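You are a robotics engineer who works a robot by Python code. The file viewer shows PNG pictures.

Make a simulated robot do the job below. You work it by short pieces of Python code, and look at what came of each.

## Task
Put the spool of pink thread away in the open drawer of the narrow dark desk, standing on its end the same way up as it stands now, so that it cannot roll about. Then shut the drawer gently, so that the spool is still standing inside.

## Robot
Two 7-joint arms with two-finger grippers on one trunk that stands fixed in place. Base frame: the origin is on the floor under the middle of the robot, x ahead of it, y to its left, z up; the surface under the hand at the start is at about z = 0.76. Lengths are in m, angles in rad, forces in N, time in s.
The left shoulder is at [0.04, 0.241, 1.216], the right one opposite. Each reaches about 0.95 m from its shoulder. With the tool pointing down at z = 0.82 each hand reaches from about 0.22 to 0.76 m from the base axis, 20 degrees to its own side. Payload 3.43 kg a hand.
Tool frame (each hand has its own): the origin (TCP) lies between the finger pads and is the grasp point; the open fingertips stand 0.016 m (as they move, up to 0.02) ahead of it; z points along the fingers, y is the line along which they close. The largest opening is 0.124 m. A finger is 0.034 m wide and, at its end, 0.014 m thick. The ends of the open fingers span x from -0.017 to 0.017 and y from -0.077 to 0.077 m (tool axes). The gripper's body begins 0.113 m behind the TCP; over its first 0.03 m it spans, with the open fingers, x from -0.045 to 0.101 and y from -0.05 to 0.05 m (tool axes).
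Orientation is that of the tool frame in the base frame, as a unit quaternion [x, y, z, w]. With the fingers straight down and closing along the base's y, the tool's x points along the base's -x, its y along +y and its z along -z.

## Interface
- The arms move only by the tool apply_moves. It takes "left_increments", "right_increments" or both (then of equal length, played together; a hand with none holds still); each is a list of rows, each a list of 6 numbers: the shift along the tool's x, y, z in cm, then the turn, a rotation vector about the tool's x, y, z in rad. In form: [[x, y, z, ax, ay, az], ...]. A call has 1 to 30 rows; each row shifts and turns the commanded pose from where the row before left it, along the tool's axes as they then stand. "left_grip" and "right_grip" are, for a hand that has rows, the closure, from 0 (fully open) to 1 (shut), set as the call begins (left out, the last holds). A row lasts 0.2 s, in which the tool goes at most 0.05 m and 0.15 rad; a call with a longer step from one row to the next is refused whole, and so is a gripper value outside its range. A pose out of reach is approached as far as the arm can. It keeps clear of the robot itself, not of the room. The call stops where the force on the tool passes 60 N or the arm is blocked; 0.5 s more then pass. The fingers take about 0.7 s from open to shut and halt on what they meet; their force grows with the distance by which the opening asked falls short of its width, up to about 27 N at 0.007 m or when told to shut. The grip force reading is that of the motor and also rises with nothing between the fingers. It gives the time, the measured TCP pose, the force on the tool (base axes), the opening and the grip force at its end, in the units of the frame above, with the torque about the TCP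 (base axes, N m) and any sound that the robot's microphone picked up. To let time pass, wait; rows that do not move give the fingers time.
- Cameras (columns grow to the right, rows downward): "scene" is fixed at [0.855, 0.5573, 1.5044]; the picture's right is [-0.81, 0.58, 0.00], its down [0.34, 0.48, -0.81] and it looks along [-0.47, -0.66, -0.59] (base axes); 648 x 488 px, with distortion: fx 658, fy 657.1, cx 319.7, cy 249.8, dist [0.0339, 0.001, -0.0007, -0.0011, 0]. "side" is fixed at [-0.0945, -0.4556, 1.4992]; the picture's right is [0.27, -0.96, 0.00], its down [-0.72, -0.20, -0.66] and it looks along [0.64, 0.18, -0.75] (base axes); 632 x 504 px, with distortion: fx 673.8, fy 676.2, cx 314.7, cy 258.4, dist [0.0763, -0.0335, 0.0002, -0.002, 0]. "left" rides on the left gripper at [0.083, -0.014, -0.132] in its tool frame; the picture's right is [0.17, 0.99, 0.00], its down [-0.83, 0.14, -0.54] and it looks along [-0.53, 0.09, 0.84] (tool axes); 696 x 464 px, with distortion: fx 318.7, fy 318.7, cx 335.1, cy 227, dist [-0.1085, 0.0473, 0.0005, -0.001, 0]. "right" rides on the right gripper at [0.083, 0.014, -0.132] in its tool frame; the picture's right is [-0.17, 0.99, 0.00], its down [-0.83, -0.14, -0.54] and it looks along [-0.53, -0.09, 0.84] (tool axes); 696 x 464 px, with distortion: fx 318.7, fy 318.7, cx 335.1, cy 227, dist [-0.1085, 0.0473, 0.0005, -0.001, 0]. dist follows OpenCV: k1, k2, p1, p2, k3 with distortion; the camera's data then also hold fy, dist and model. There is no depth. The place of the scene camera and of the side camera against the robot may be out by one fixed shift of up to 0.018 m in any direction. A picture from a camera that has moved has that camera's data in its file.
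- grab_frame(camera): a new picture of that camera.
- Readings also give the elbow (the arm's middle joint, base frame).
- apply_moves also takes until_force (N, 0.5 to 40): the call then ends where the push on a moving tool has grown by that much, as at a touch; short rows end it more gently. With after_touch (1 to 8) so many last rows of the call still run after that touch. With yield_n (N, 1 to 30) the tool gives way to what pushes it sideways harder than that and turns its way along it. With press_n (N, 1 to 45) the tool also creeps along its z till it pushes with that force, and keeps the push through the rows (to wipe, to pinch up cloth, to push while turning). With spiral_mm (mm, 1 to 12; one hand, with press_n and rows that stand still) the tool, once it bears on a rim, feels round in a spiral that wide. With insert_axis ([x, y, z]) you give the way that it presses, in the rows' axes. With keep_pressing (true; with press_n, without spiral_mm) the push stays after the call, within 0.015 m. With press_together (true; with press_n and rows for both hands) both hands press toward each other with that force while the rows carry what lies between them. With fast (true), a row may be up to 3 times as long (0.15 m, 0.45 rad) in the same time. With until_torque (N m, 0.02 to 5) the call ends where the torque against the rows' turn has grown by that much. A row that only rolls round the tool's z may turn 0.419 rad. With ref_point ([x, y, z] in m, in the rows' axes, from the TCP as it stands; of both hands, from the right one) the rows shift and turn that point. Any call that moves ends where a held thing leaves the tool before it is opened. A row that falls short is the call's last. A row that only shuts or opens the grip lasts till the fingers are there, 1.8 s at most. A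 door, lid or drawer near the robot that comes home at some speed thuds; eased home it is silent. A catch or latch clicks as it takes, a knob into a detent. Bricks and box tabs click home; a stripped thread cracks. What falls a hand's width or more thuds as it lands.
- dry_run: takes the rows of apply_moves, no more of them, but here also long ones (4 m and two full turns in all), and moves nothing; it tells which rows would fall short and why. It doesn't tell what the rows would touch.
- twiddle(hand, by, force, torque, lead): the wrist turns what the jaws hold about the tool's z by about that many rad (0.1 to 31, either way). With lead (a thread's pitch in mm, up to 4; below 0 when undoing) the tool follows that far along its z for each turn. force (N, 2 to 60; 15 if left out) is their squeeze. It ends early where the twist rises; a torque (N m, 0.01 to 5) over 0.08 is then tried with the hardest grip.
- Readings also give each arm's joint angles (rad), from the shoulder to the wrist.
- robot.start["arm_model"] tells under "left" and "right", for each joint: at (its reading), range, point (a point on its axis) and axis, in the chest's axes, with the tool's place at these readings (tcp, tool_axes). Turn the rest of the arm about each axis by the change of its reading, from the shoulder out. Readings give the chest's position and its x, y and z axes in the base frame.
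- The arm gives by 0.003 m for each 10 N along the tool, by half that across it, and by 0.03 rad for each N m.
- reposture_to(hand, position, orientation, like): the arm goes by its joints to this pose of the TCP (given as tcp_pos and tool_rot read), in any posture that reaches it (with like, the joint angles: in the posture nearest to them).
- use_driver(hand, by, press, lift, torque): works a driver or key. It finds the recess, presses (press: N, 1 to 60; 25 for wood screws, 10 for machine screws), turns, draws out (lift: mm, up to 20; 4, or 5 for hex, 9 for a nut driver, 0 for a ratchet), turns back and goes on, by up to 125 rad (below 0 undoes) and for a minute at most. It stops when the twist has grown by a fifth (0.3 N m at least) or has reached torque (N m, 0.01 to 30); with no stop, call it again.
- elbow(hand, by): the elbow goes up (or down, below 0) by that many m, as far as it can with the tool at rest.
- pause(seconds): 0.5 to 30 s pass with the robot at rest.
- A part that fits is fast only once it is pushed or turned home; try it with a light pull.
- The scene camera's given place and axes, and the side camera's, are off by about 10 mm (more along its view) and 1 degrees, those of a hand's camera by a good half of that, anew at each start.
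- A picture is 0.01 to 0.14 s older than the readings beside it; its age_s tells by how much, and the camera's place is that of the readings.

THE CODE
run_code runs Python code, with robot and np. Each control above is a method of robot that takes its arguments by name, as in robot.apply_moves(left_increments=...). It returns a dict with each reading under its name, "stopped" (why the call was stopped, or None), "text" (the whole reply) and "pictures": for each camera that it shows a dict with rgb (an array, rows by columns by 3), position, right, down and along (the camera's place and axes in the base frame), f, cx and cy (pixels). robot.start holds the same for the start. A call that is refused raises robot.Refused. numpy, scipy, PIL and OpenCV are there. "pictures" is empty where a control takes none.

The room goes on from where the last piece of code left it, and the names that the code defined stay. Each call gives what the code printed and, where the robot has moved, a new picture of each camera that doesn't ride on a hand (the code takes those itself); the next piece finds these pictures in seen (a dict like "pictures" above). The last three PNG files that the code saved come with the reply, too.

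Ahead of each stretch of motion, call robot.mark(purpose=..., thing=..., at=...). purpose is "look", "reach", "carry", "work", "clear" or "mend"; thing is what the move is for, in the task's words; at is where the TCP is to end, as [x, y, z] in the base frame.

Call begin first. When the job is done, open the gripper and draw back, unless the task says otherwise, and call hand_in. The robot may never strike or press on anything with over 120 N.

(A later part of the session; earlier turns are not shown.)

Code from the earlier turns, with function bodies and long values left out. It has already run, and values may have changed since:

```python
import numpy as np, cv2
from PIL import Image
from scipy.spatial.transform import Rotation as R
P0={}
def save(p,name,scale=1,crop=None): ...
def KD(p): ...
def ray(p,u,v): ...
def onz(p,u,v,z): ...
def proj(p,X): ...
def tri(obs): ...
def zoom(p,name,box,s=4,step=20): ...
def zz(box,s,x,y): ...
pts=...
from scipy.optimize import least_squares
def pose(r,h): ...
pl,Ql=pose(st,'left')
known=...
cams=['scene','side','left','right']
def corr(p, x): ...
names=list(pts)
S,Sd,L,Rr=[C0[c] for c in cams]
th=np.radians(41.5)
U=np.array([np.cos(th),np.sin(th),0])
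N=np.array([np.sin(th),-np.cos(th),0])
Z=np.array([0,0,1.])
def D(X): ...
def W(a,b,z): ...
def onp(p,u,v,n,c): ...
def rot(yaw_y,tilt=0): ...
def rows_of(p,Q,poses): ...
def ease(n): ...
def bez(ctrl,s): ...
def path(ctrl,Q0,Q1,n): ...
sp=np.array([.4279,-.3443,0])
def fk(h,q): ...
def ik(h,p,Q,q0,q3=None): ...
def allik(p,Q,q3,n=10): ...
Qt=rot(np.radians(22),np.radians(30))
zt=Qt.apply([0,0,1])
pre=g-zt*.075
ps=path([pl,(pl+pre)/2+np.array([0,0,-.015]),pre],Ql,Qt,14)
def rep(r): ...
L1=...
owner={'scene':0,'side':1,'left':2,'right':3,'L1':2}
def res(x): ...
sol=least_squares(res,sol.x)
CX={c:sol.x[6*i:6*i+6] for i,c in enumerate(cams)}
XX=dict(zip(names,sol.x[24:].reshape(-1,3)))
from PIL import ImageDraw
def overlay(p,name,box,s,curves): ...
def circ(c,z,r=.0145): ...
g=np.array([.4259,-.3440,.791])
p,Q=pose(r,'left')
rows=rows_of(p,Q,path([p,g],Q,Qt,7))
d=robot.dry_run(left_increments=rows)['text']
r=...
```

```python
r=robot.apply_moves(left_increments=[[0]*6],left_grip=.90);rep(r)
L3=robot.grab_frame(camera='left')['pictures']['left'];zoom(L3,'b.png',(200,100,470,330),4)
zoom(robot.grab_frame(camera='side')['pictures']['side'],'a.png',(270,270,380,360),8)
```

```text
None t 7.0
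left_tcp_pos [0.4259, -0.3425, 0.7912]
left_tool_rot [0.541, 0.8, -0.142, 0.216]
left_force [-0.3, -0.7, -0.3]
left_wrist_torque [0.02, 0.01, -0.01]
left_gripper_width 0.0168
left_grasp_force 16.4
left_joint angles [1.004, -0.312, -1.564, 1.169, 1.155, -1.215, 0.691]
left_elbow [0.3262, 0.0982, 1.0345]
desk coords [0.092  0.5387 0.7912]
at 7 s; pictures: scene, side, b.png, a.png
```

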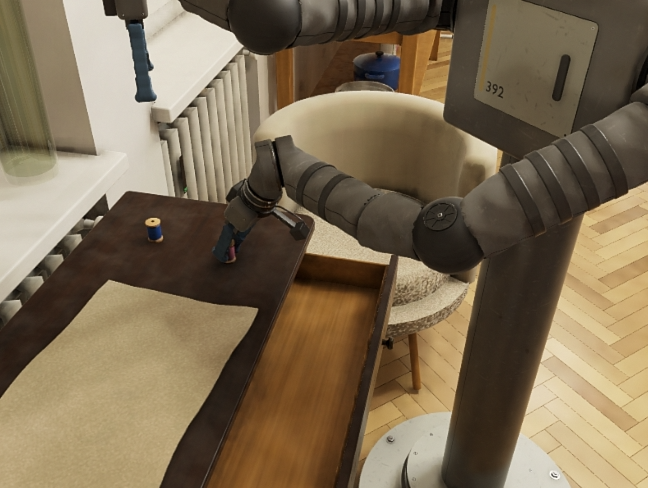

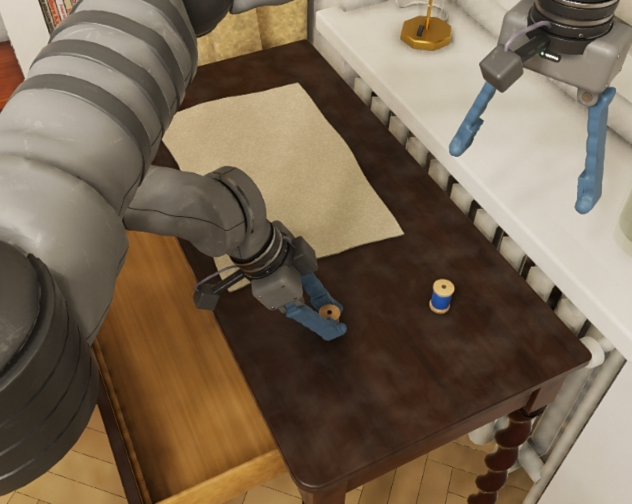

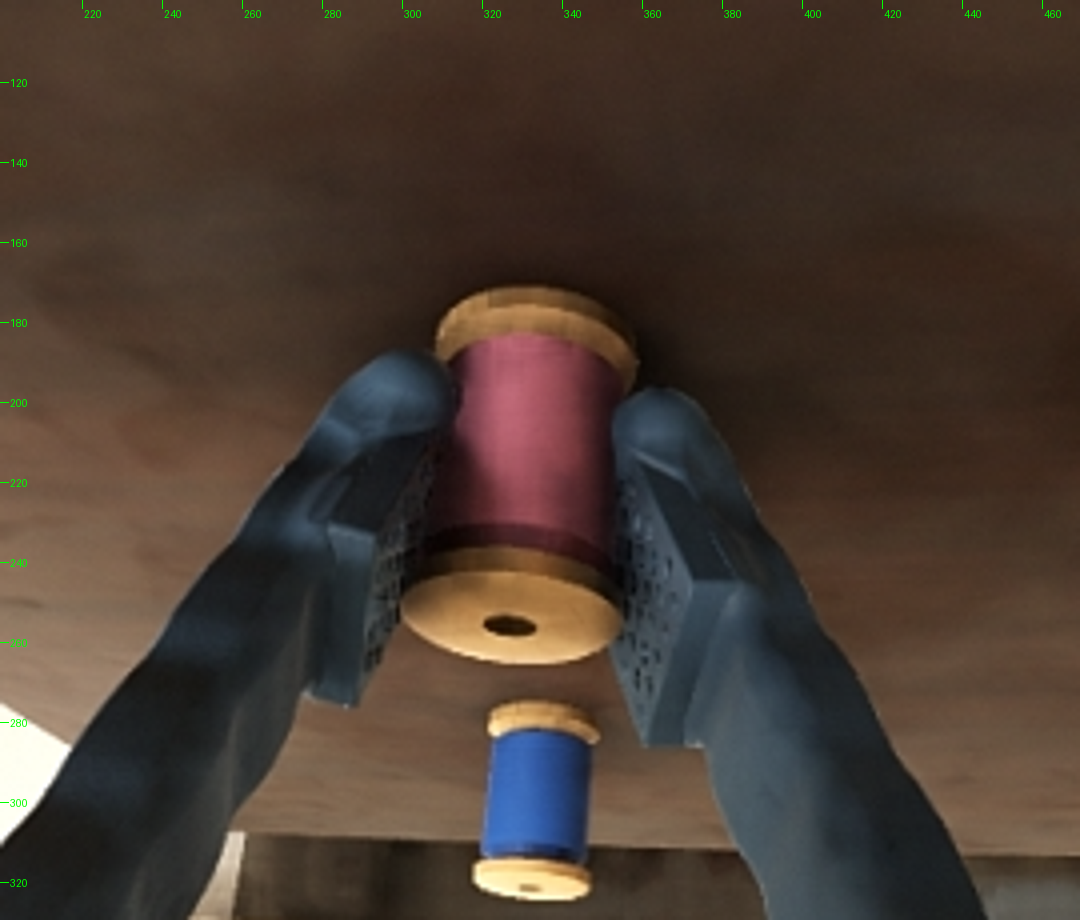

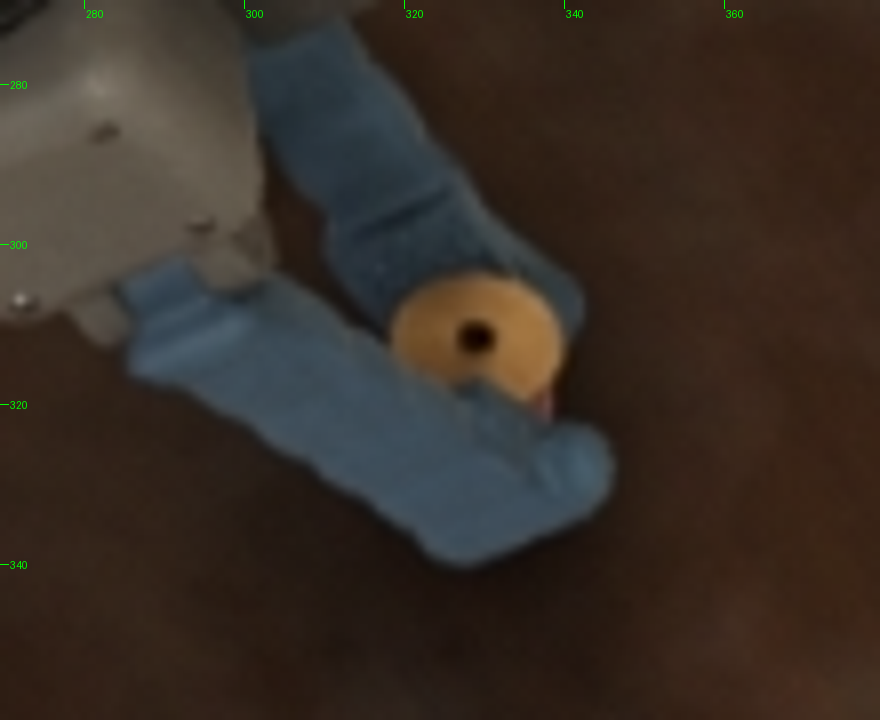

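```python
p,Q=pose(r,'left');Qgr=Q
yv=Q.apply([0,1,0]);yaw=np.arctan2(yv[1],yv[0])
Qd=R.from_rotvec([0,0,th-yaw])*Q
tgt=W(.28,.335,.722)
ps=path([p,p+Z*.09-N*.015,W(.2,.40,.85),W(.28,.33,.89),tgt],Q,Qd,20)
for a,b in ps: print(D(a).round(3),D(a+b.apply([.101,-.014,-.12])).round(3))
rows=rows_of(p,Q,ps)
d=robot.dry_run(left_increments=rows)['text'];print(d)
ok=all(D(a)[2]>.812 or D(a)[1]<.37 for a,b in ps[3:])
if d.startswith('every') and ok:
    robot.mark(purpose='carry',thing='spool of pink thread',at=W(.28,.335,.693).tolist())
    r=robot.apply_moves(left_increments=rows);rep(r)
    L4=robot.grab_frame(camera='left')['pictures']['left'];save(L4,'a.png',2);zoom(L4,'b.png',(200,100,470,330),4)
```

```text
[0.092 0.538 0.794] [0.128 0.394 0.847]
[0.093 0.536 0.802] [0.127 0.392 0.855]
[0.095 0.531 0.814] [0.128 0.387 0.867]
[0.101 0.522 0.826] [0.132 0.377 0.88 ]
[0.111 0.508 0.838] [0.14  0.363 0.891]
[0.125 0.492 0.846] [0.15  0.346 0.9  ]
[0.142 0.472 0.852] [0.163 0.326 0.906]
[0.16  0.452 0.856] [0.178 0.305 0.909]
[0.179 0.431 0.857] [0.194 0.283 0.91 ]
[0.199 0.409 0.855] [0.21  0.262 0.909]
[0.22  0.389 0.85 ] [0.227 0.241 0.904]
[0.239 0.37  0.84 ] [0.243 0.222 0.894]
[0.256 0.354 0.825] [0.256 0.206 0.878]
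[0.267 0.344 0.805] [0.264 0.196 0.858]
[0.274 0.338 0.783] [0.268 0.19  0.836]
[0.278 0.336 0.763] [0.269 0.188 0.816]
[0.279 0.335 0.746] [0.268 0.187 0.799]
[0.28  0.335 0.733] [0.267 0.187 0.786]
[0.28  0.335 0.725] [0.266 0.187 0.778]
[0.28  0.335 0.722] [0.266 0.188 0.775]
every row is in reach
None t 11.4
left_tcp_pos [0.4309, -0.0666, 0.7207]
left_tool_rot [0.398, 0.88, -0.105, 0.235]
left_force [-0.1, 0.0, -0.2]
left_wrist_torque [-0.02, -0.01, -0.02]
left_gripper_width 0.0168
left_grasp_force 16.2
left_joint angles [0.838, 0.393, -1.578, 1.85, 0.848, -1.278, 1.096]
left_elbow [0.2963, 0.3489, 0.9799]
desk coords [0.2786 0.3354 0.7207]
at 11 s; pictures: scene, side, a.png, b.png
```

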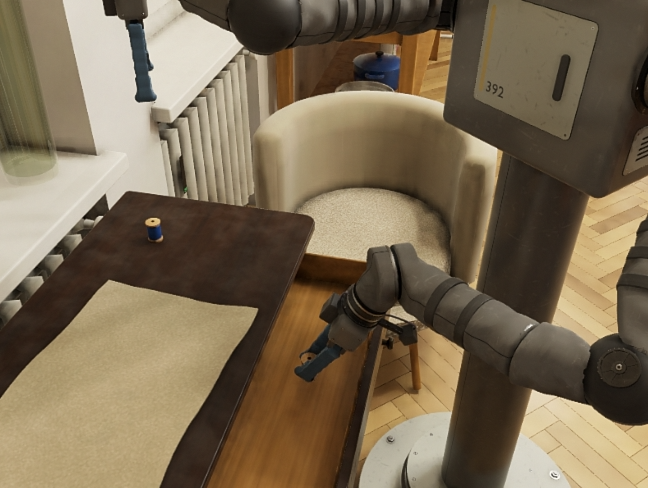

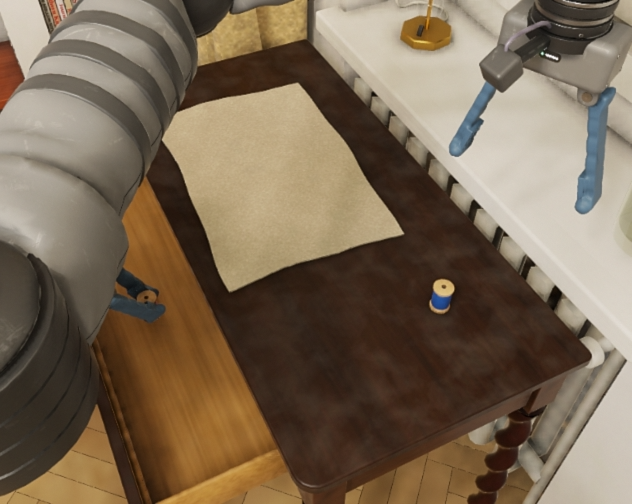

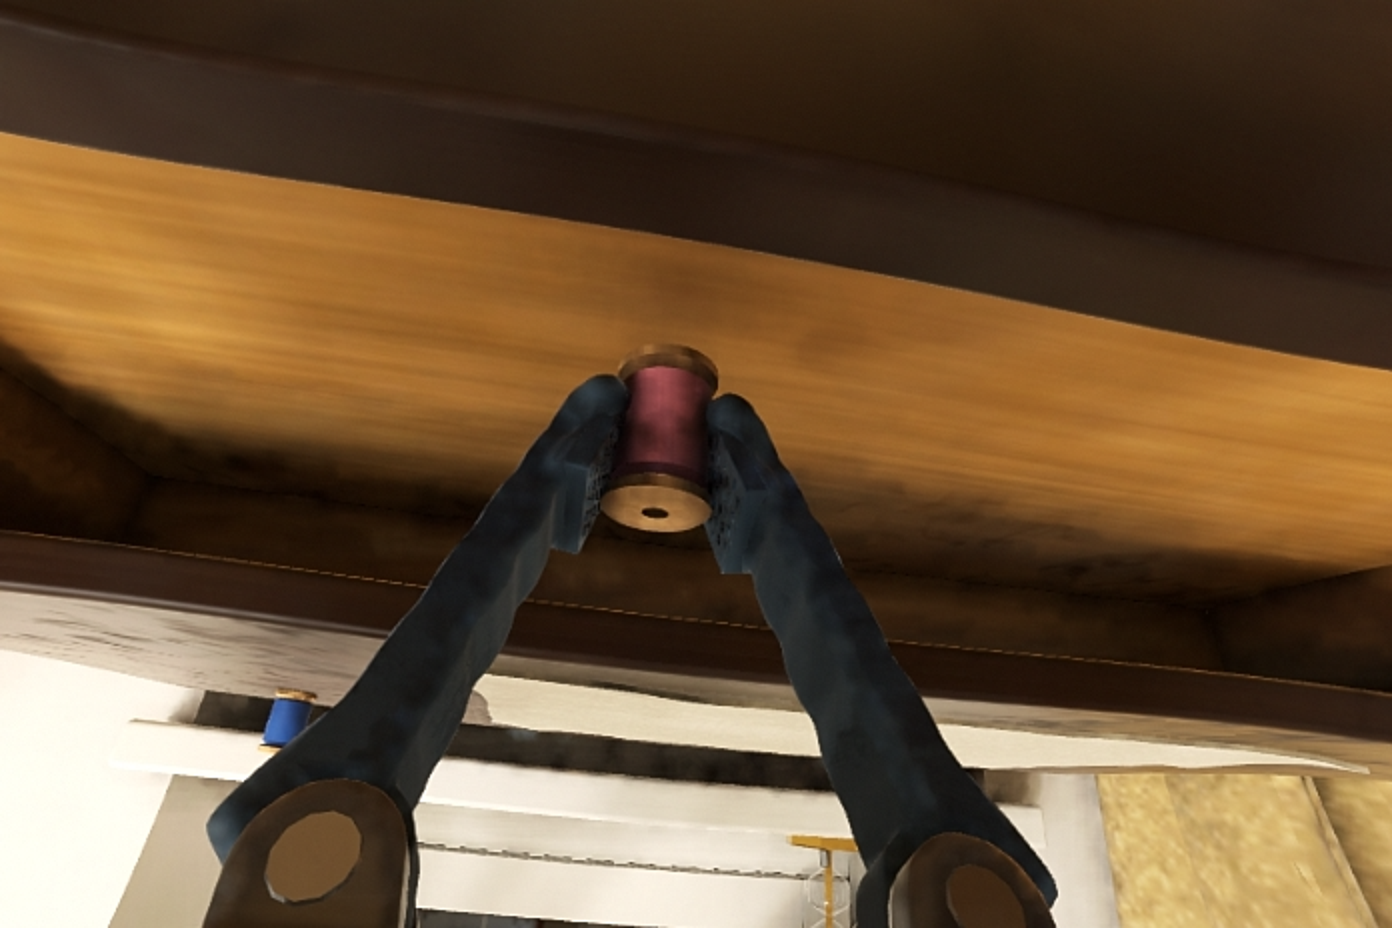

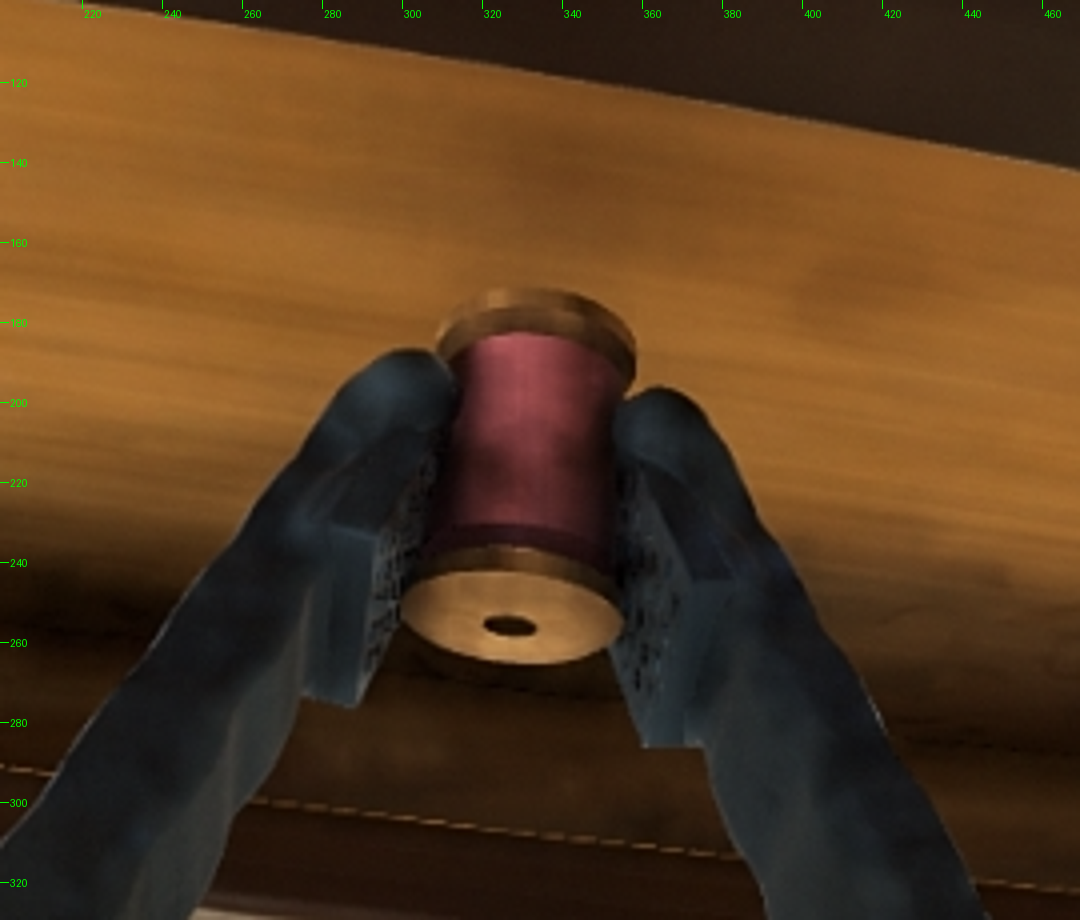

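```python
c=corr(L4,CX['left'])
print('cam',D(c['position']))
for u,v in[(5,66),(335,118),(690,184)]: print('inner',D(onz(c,u,v,.738)))
for u,v in[(5,9),(335,62),(690,138)]: print('outer',D(onz(c,u,v,.738)))
print('back corners',D(onp(c,74,238,U,-.003)),D(onp(c,606,303,U,.69)))
print('top underside',D(onp(c,330,305.5,N,.412)))
p,Q=pose(r,'left')
ps=[(p-Z*.003*(i+1),Q) for i in range(14)]
r=robot.apply_moves(left_increments=rows_of(p,Q,ps),until_force=2.5);print(r['text'][:600]);rep(r)
L5=robot.grab_frame(camera='left')['pictures']['left'];save(L5,'a.png',2);zoom(L5,'b.png',(200,100,470,330),4)
```

```text
cam [0.2661 0.1892 0.795 ]
inner [0.1948 0.2424 0.738 ]
inner [0.2692 0.2426 0.738 ]
inner [0.3687 0.2424 0.738 ]
outer [0.2053 0.2292 0.738 ]
outer [0.2671 0.2281 0.738 ]
outer [0.3504 0.2289 0.738 ]
back corners [-0.003   0.5514  0.6651] [0.69   0.5492 0.663 ]
top underside [0.2904 0.412  0.7396]
t: 14.6
left_tcp_pos: [0.4314, -0.0656, 0.6901]
left_tool_rot: [0.398, 0.88, -0.105, 0.235]
left_force: [0.6, -0.3, -0.7]
left_wrist_torque: [-0.01, 0.03, 0.04]
left_gripper_width: 0.0168
left_grasp_force: 15.7
left_joint angles: [0.796, 0.377, -1.59, 1.77, 0.784, -1.196, 1.052]
left_elbow: [0.2914, 0.3474, 0.9676]
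right_tcp_pos: [0.4651, -0.5278, 1.0662]
right_tool_rot: [0.193, 0.981, 0.001, 0.0]
right_force: [-0.3, -0.4, -0.6]
right_wrist_torque: [0.01, -0.02, -0.03]
right_gripper_width: 0.1238
right_grasp_force: 0.0
right_joint angles: [1.639, -0.176, 1.389, 1.642, 0.716, 2.194, 1.274]
righ
stopped in row 13 (left hand): the force on the tool changed by as much as was asked; the commanded pose now lies on the row's line, as far along as the tool got t 14.6
left_tcp_pos [0.4314, -0.0656, 0.6901]
left_tool_rot [0.398, 0.88, -0.105, 0.235]
left_force [0.6, -0.3, -0.7]
left_wrist_torque [-0.01, 0.03, 0.04]
left_gripper_width 0.0168
left_grasp_force 15.7
left_joint angles [0.796, 0.377, -1.59, 1.77, 0.784, -1.196, 1.052]
left_elbow [0.2914, 0.3474, 0.9676]
desk coords [0.2796 0.335  0.6901]
at 15 s; pictures: scene, side, a.png, b.png
```

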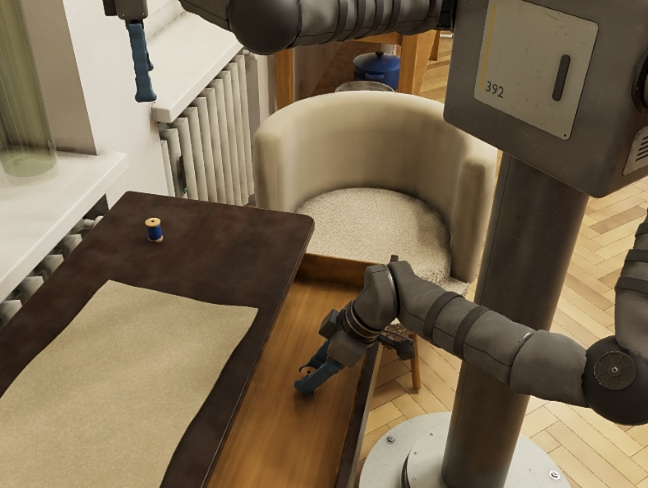

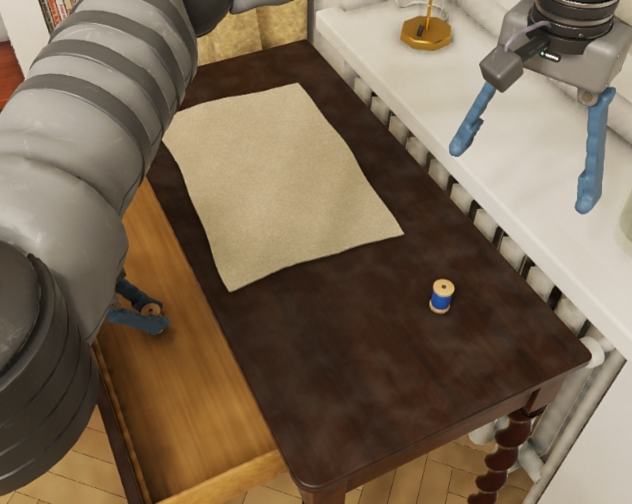

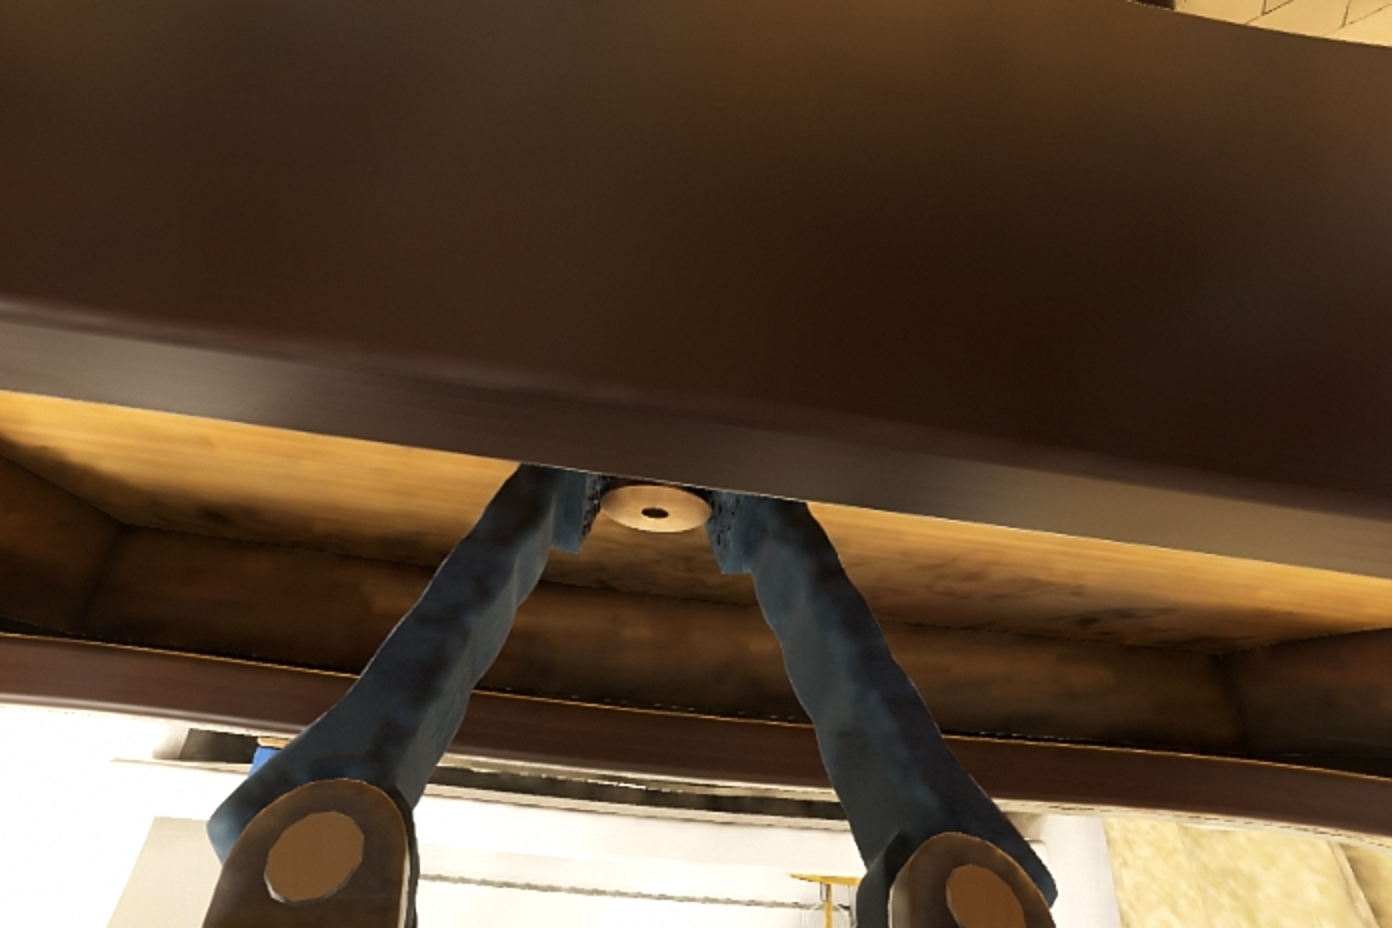

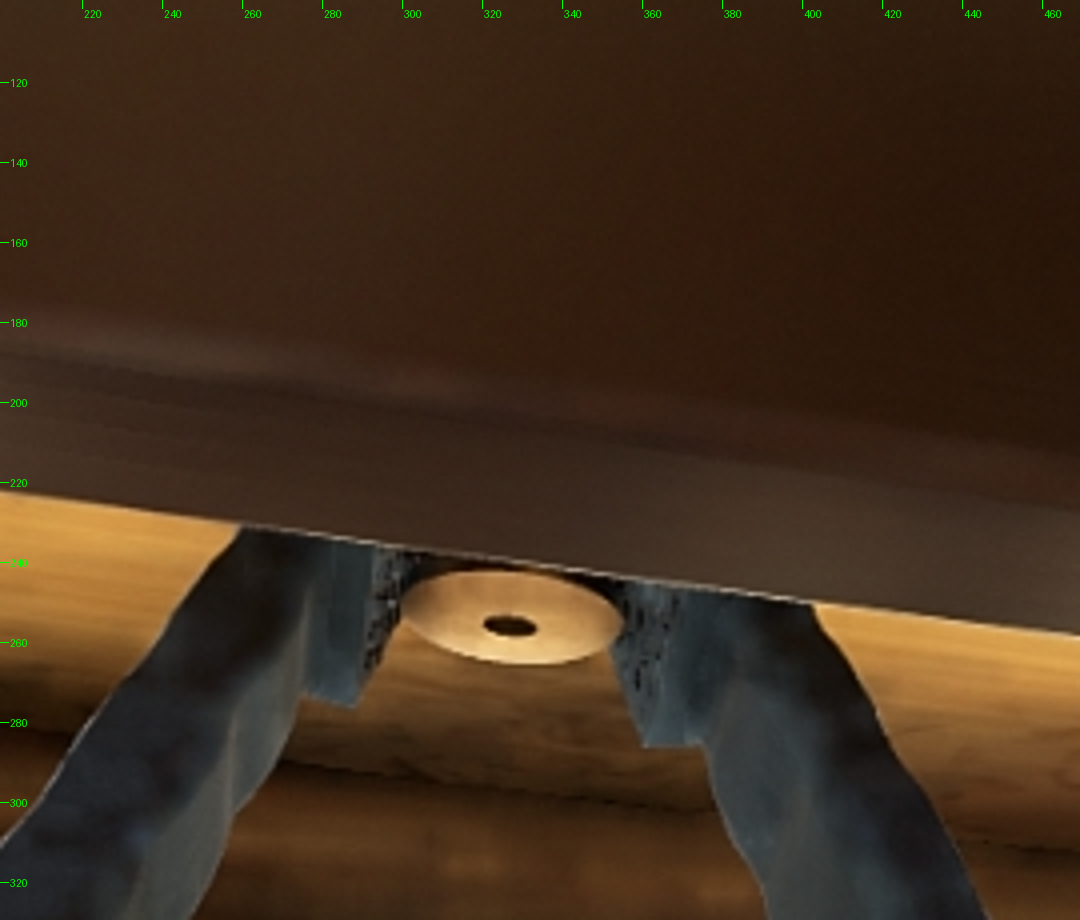

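```python
p,Q=pose(r,'left');pplace=p.copy()
up=W(.28,.30,.782)
robot.mark(purpose='clear',thing='spool of pink thread',at=up.tolist())
r=robot.apply_moves(left_increments=[[0]*6],left_grip=.58);print(r['stopped'],r['left_gripper_width'])
if r['left_gripper_width']>.045:
    r=robot.apply_moves(left_increments=rows_of(p,Q,path([p,p+Z*.055-N*.005,up],Q,Q,7)));rep(r)
    print([l for l in r['text'].split('\n') if 'sound' in l or 'hear' in l])
    L6=robot.grab_frame(camera='left')['pictures']['left'];save(L6,'a.png',2)
zoom(P0['left'],'b.png',(420,0,696,120),5)
for u,v in[(525,69),(448,7)]: print(D(onz(L,u,v,0)))
for b in(-.04,0,.04): print(b,D(onp(L,695,84,N,b)),D(onp(L,600,60,N,b)))
print(proj(S,W(.55,.03,.88)),proj(Sd,W(.55,.03,.88)))
```

```text
None 0.052
None t 17.1
left_tcp_pos [0.4082, -0.0391, 0.7809]
left_tool_rot [0.398, 0.88, -0.105, 0.236]
left_force [0.3, -0.2, -0.3]
left_wrist_torque [0.04, -0.01, -0.02]
left_gripper_width 0.052
left_grasp_force 0.0
left_joint angles [0.871, 0.487, -1.531, 2.077, 0.949, -1.449, 1.185]
left_elbow [0.3013, 0.3875, 0.9999]
desk coords [0.2798 0.2998 0.7809]
[]
[ 0.8838 -0.0369  0.    ]
[ 0.5543 -0.002   0.    ]
-0.04 [ 0.8401 -0.04    0.5739] [ 0.7935 -0.04    0.4049]
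0 [ 0.7689 -0.      0.6488] [ 0.7286 -0.      0.5029]
0.04 [0.6976 0.04   0.7236] [0.6638 0.04   0.601 ]
[[525.6804 486.7242]] [[-160.7373  166.7254]]
at 17 s; pictures: scene, side, a.png, b.png
```

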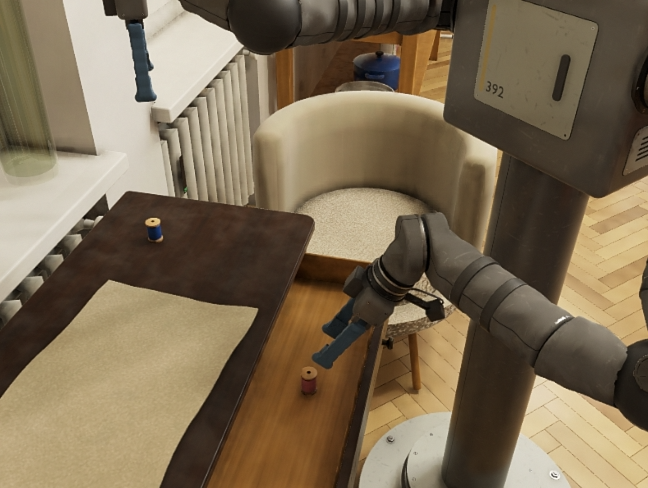

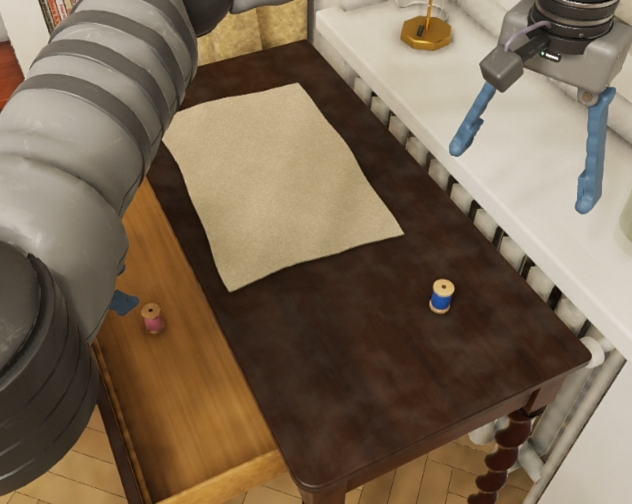

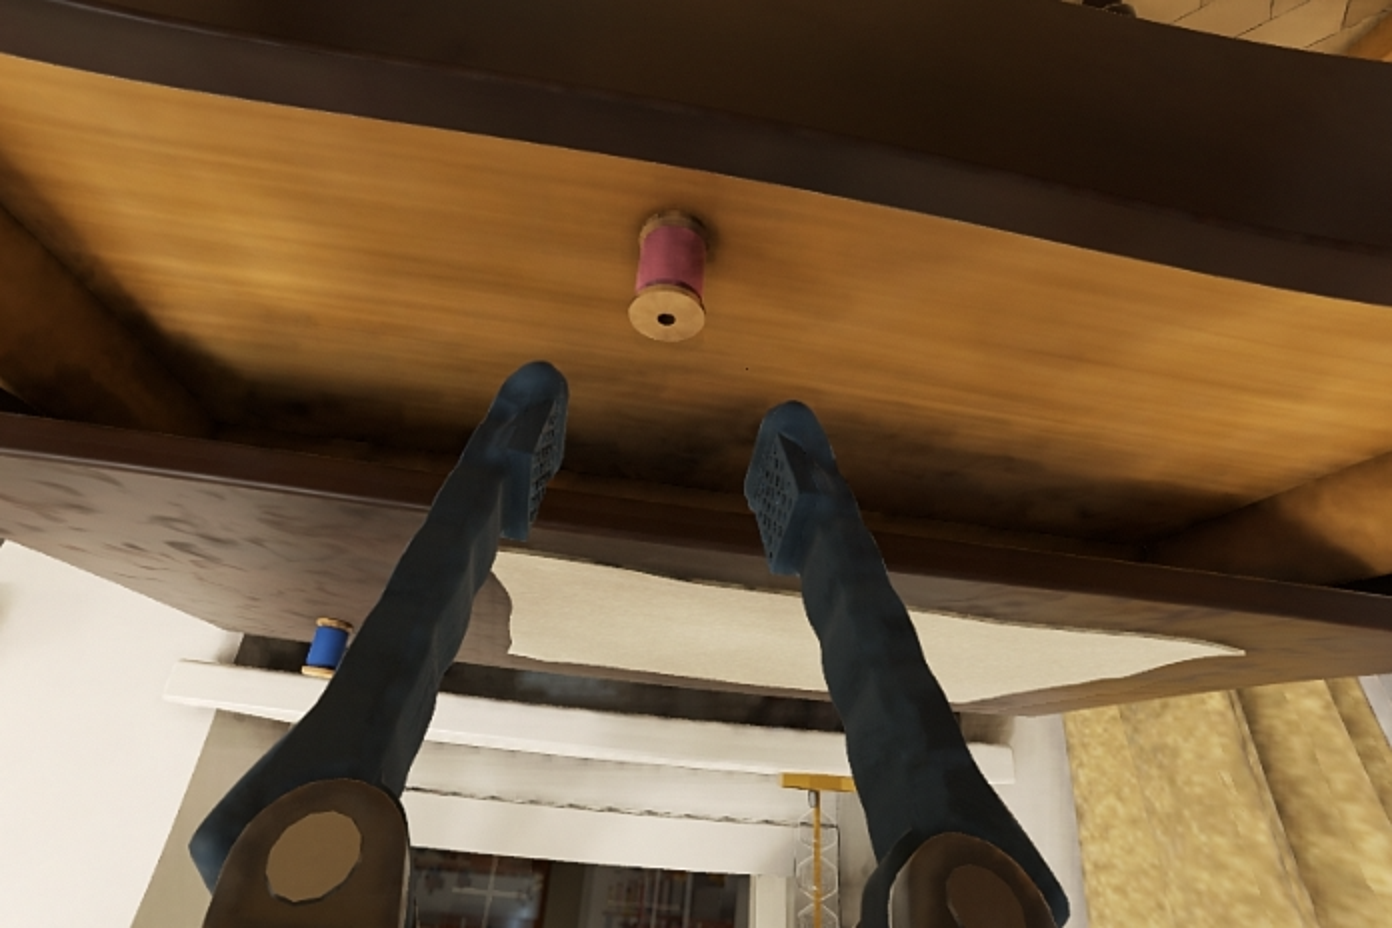

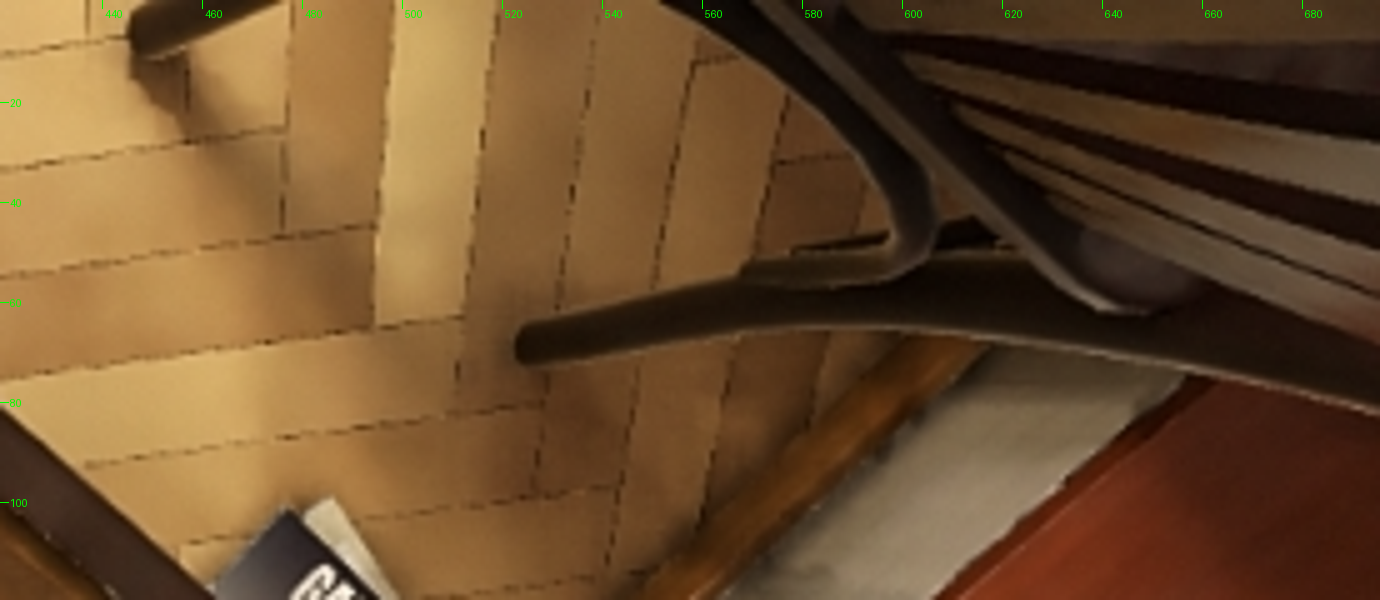

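```python
p,Q=pose(r,'left')
Qp=rot(th,np.radians(35))
pp=W(.28,.197,.700)
ps=path([p,W(.28,.21,.805),W(.28,.155,.80),W(.28,.178,.715),pp],Q,Qp,11)
for a,b in ps: print(D(a).round(3))
rows=rows_of(p,Q,ps)
d=robot.dry_run(left_increments=rows_of(p,Q,ps+[(W(.28,.3,.7),Qp),(W(.28,.43,.7),Qp)]))['text'];print(d)
if d.startswith('every'):
    robot.mark(purpose='reach',thing='drawer',at=pp.tolist())
    r=robot.apply_moves(left_increments=rows,left_grip=1.0);rep(r)
    if r['stopped'] is None and np.linalg.norm(r['left_force'])<4:
        L7=robot.grab_frame(camera='left')['pictures']['left']
        p,Q=pose(r,'left')
        robot.mark(purpose='work',thing='drawer',at=W(.28,.395,.7).tolist())
        r=robot.apply_moves(left_increments=rows_of(p,Q,[(p+N*.005*(i+1),Q) for i in range(17)]),until_force=25);rep(r)
        L8=robot.grab_frame(camera='left')['pictures']['left'];save(L8,'a.png',2)
```

```text
[0.28  0.295 0.782]
[0.28  0.283 0.785]
[0.28  0.264 0.789]
[0.28  0.241 0.792]
[0.28  0.215 0.79 ]
[0.28  0.191 0.779]
[0.28  0.18  0.755]
[0.28  0.181 0.732]
[0.28  0.187 0.714]
[0.28  0.194 0.703]
[0.28  0.197 0.7  ]
every row is in reach
None t 19.7
left_tcp_pos [0.3404, 0.0383, 0.6996]
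left_tool_rot [0.392, 0.87, -0.12, 0.272]
left_force [-0.5, 0.0, -0.1]
left_wrist_torque [-0.01, -0.01, 0.0]
left_gripper_width 0.0
left_grasp_force 24.0
left_joint angles [0.637, 0.738, -1.632, 2.147, 0.464, -1.131, 1.148]
left_elbow [0.2099, 0.4676, 0.9795]
desk coords [0.2803 0.1969 0.6996]
None t 23.6
left_tcp_pos [0.3949, -0.024, 0.6998]
left_tool_rot [0.392, 0.87, -0.121, 0.273]
left_force [-4.3, 4.9, -0.6]
left_wrist_torque [0.05, 0.07, -0.01]
left_gripper_width 0.0
left_grasp_force 21.1
left_joint angles [0.724, 0.545, -1.607, 1.967, 0.593, -1.148, 1.122]
left_elbow [0.2591, 0.4026, 0.9678]
desk coords [0.2799 0.2796 0.6998]
at 24 s; pictures: scene, side, a.png
```

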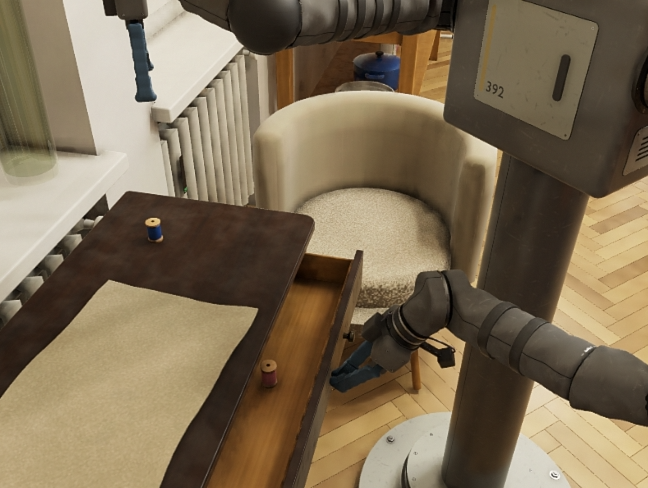

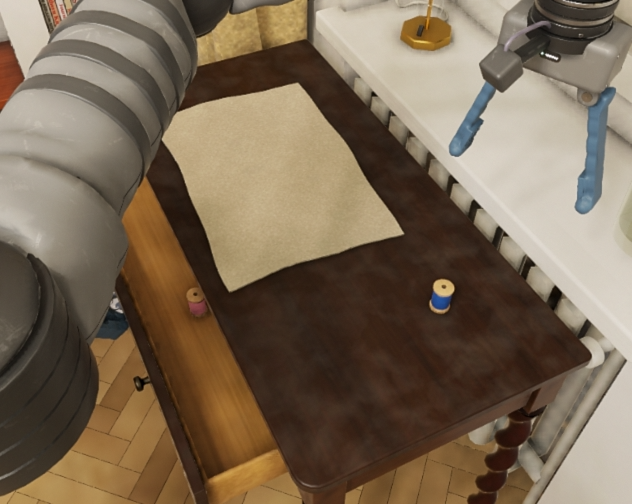

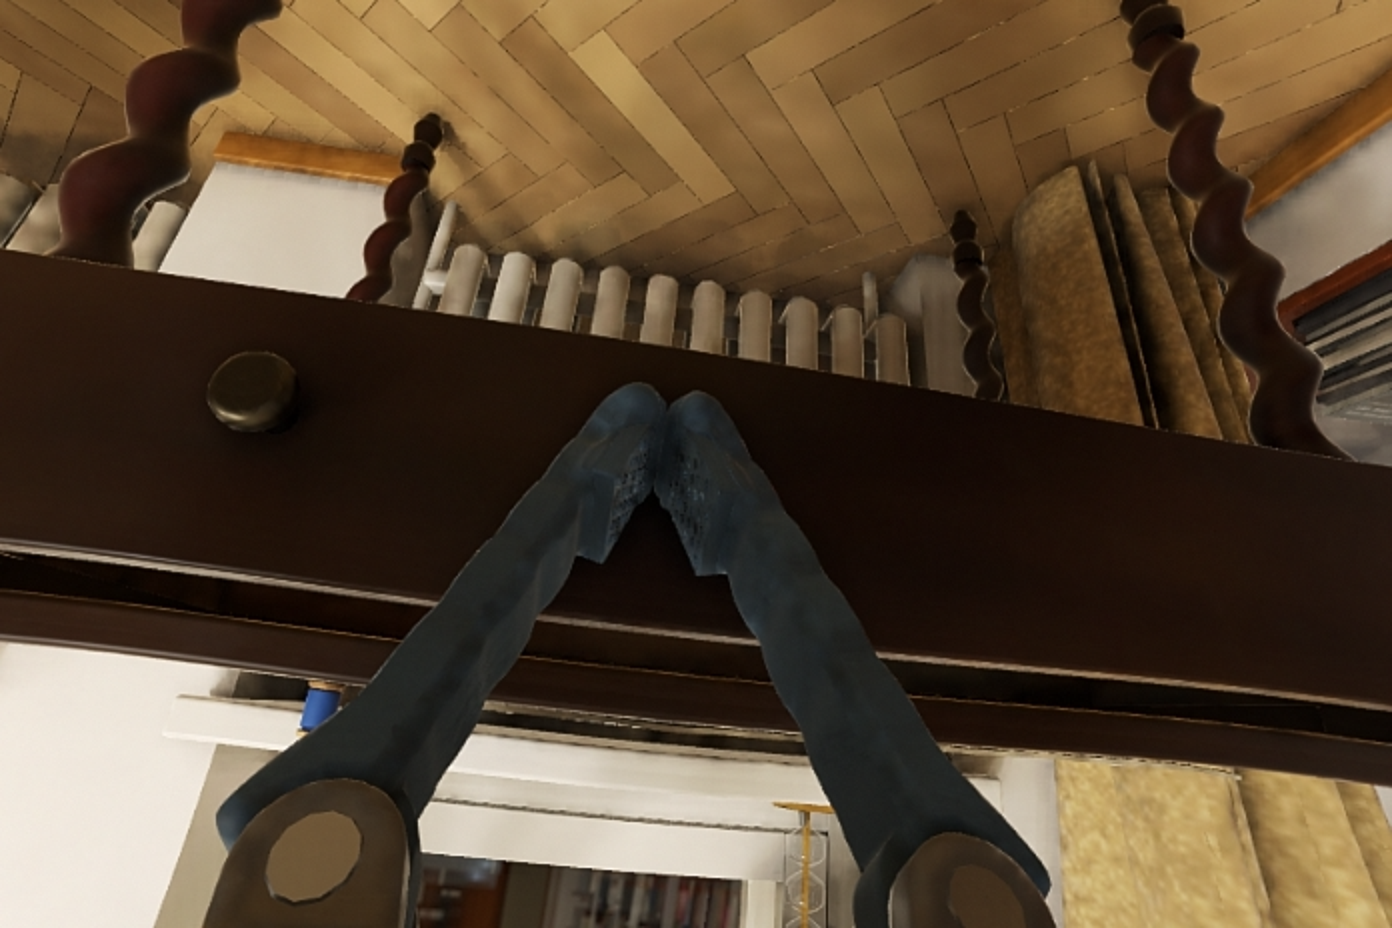

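```python
p,Q=pose(r,'left')
s=np.cumsum([.005]*20+[.004]*2+[.003]*8)
r=robot.apply_moves(left_increments=rows_of(p,Q,[(p+N*x,Q) for x in s]),until_force=8);print(r['text']);rep(r)
L9=robot.grab_frame(camera='left')['pictures']['left']
def bright(p,g=.55):
    q=dict(p);q['rgb']=(255*(p['rgb']/255.)**g).astype(np.uint8);return q
save(bright(L9),'a.png',2)
zoom(bright(robot.grab_frame(camera='scene')['pictures']['scene']),'b.png',(180,200,380,440),4)
zoom(bright(robot.grab_frame(camera='side')['pictures']['side']),'c.png',(130,250,380,504),4)
```

```text
t: 30.4
left_tcp_pos: [0.4801, -0.1219, 0.6993]
left_tool_rot: [0.392, 0.869, -0.122, 0.275]
left_force: [-0.6, 2.1, -0.5]
left_wrist_torque: [0.02, 0.0, -0.01]
left_gripper_width: 0.0
left_grasp_force: 21.2
left_joint angles: [0.836, 0.248, -1.574, 1.59, 0.744, -1.075, 1.005]
left_elbow: [0.3087, 0.303, 0.9738]
right_tcp_pos: [0.4649, -0.528, 1.0663]
right_tool_rot: [0.193, 0.981, 0.001, 0.0]
right_force: [-0.1, 1.1, 0.1]
right_wrist_torque: [0.01, 0.01, -0.01]
right_gripper_width: 0.1238
right_grasp_force: 0.1
right_joint angles: [1.639, -0.176, 1.388, 1.642, 0.716, 2.194, 1.274]
right_elbow: [0.4066, -0.2059, 1.2464]
left joints allow a turn about the tool's z of: [5.061, -2.793]
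chest position: [0.0006, -0.0005, 1.2161]
chest axes: [[1.0, -0.0002, 0.0], [0.0002, 1.0, 0.0], [0.0, 0.0, 1.0]]
heard: thud
stopped in row 30 (left hand): the force on the tool changed by as much as was asked; the commanded pose now lies on the row's line, as far along as the tool got
stopped in row 30 (left hand): the force on the tool changed by as much as was asked; the commanded pose now lies on the row's line, as far along as the tool got t 30.4
left_tcp_pos [0.4801, -0.1219, 0.6993]
left_tool_rot [0.392, 0.869, -0.122, 0.275]
left_force [-0.6, 2.1, -0.5]
left_wrist_torque [0.02, 0.0, -0.01]
left_gripper_width 0.0
left_grasp_force 21.2
left_joint angles [0.836, 0.248, -1.574, 1.59, 0.744, -1.075, 1.005]
left_elbow [0.3087, 0.303, 0.9738]
desk coords [0.2788 0.4094 0.6993]
at 30 s; pictures: scene, side, a.png, b.png, c.png
```

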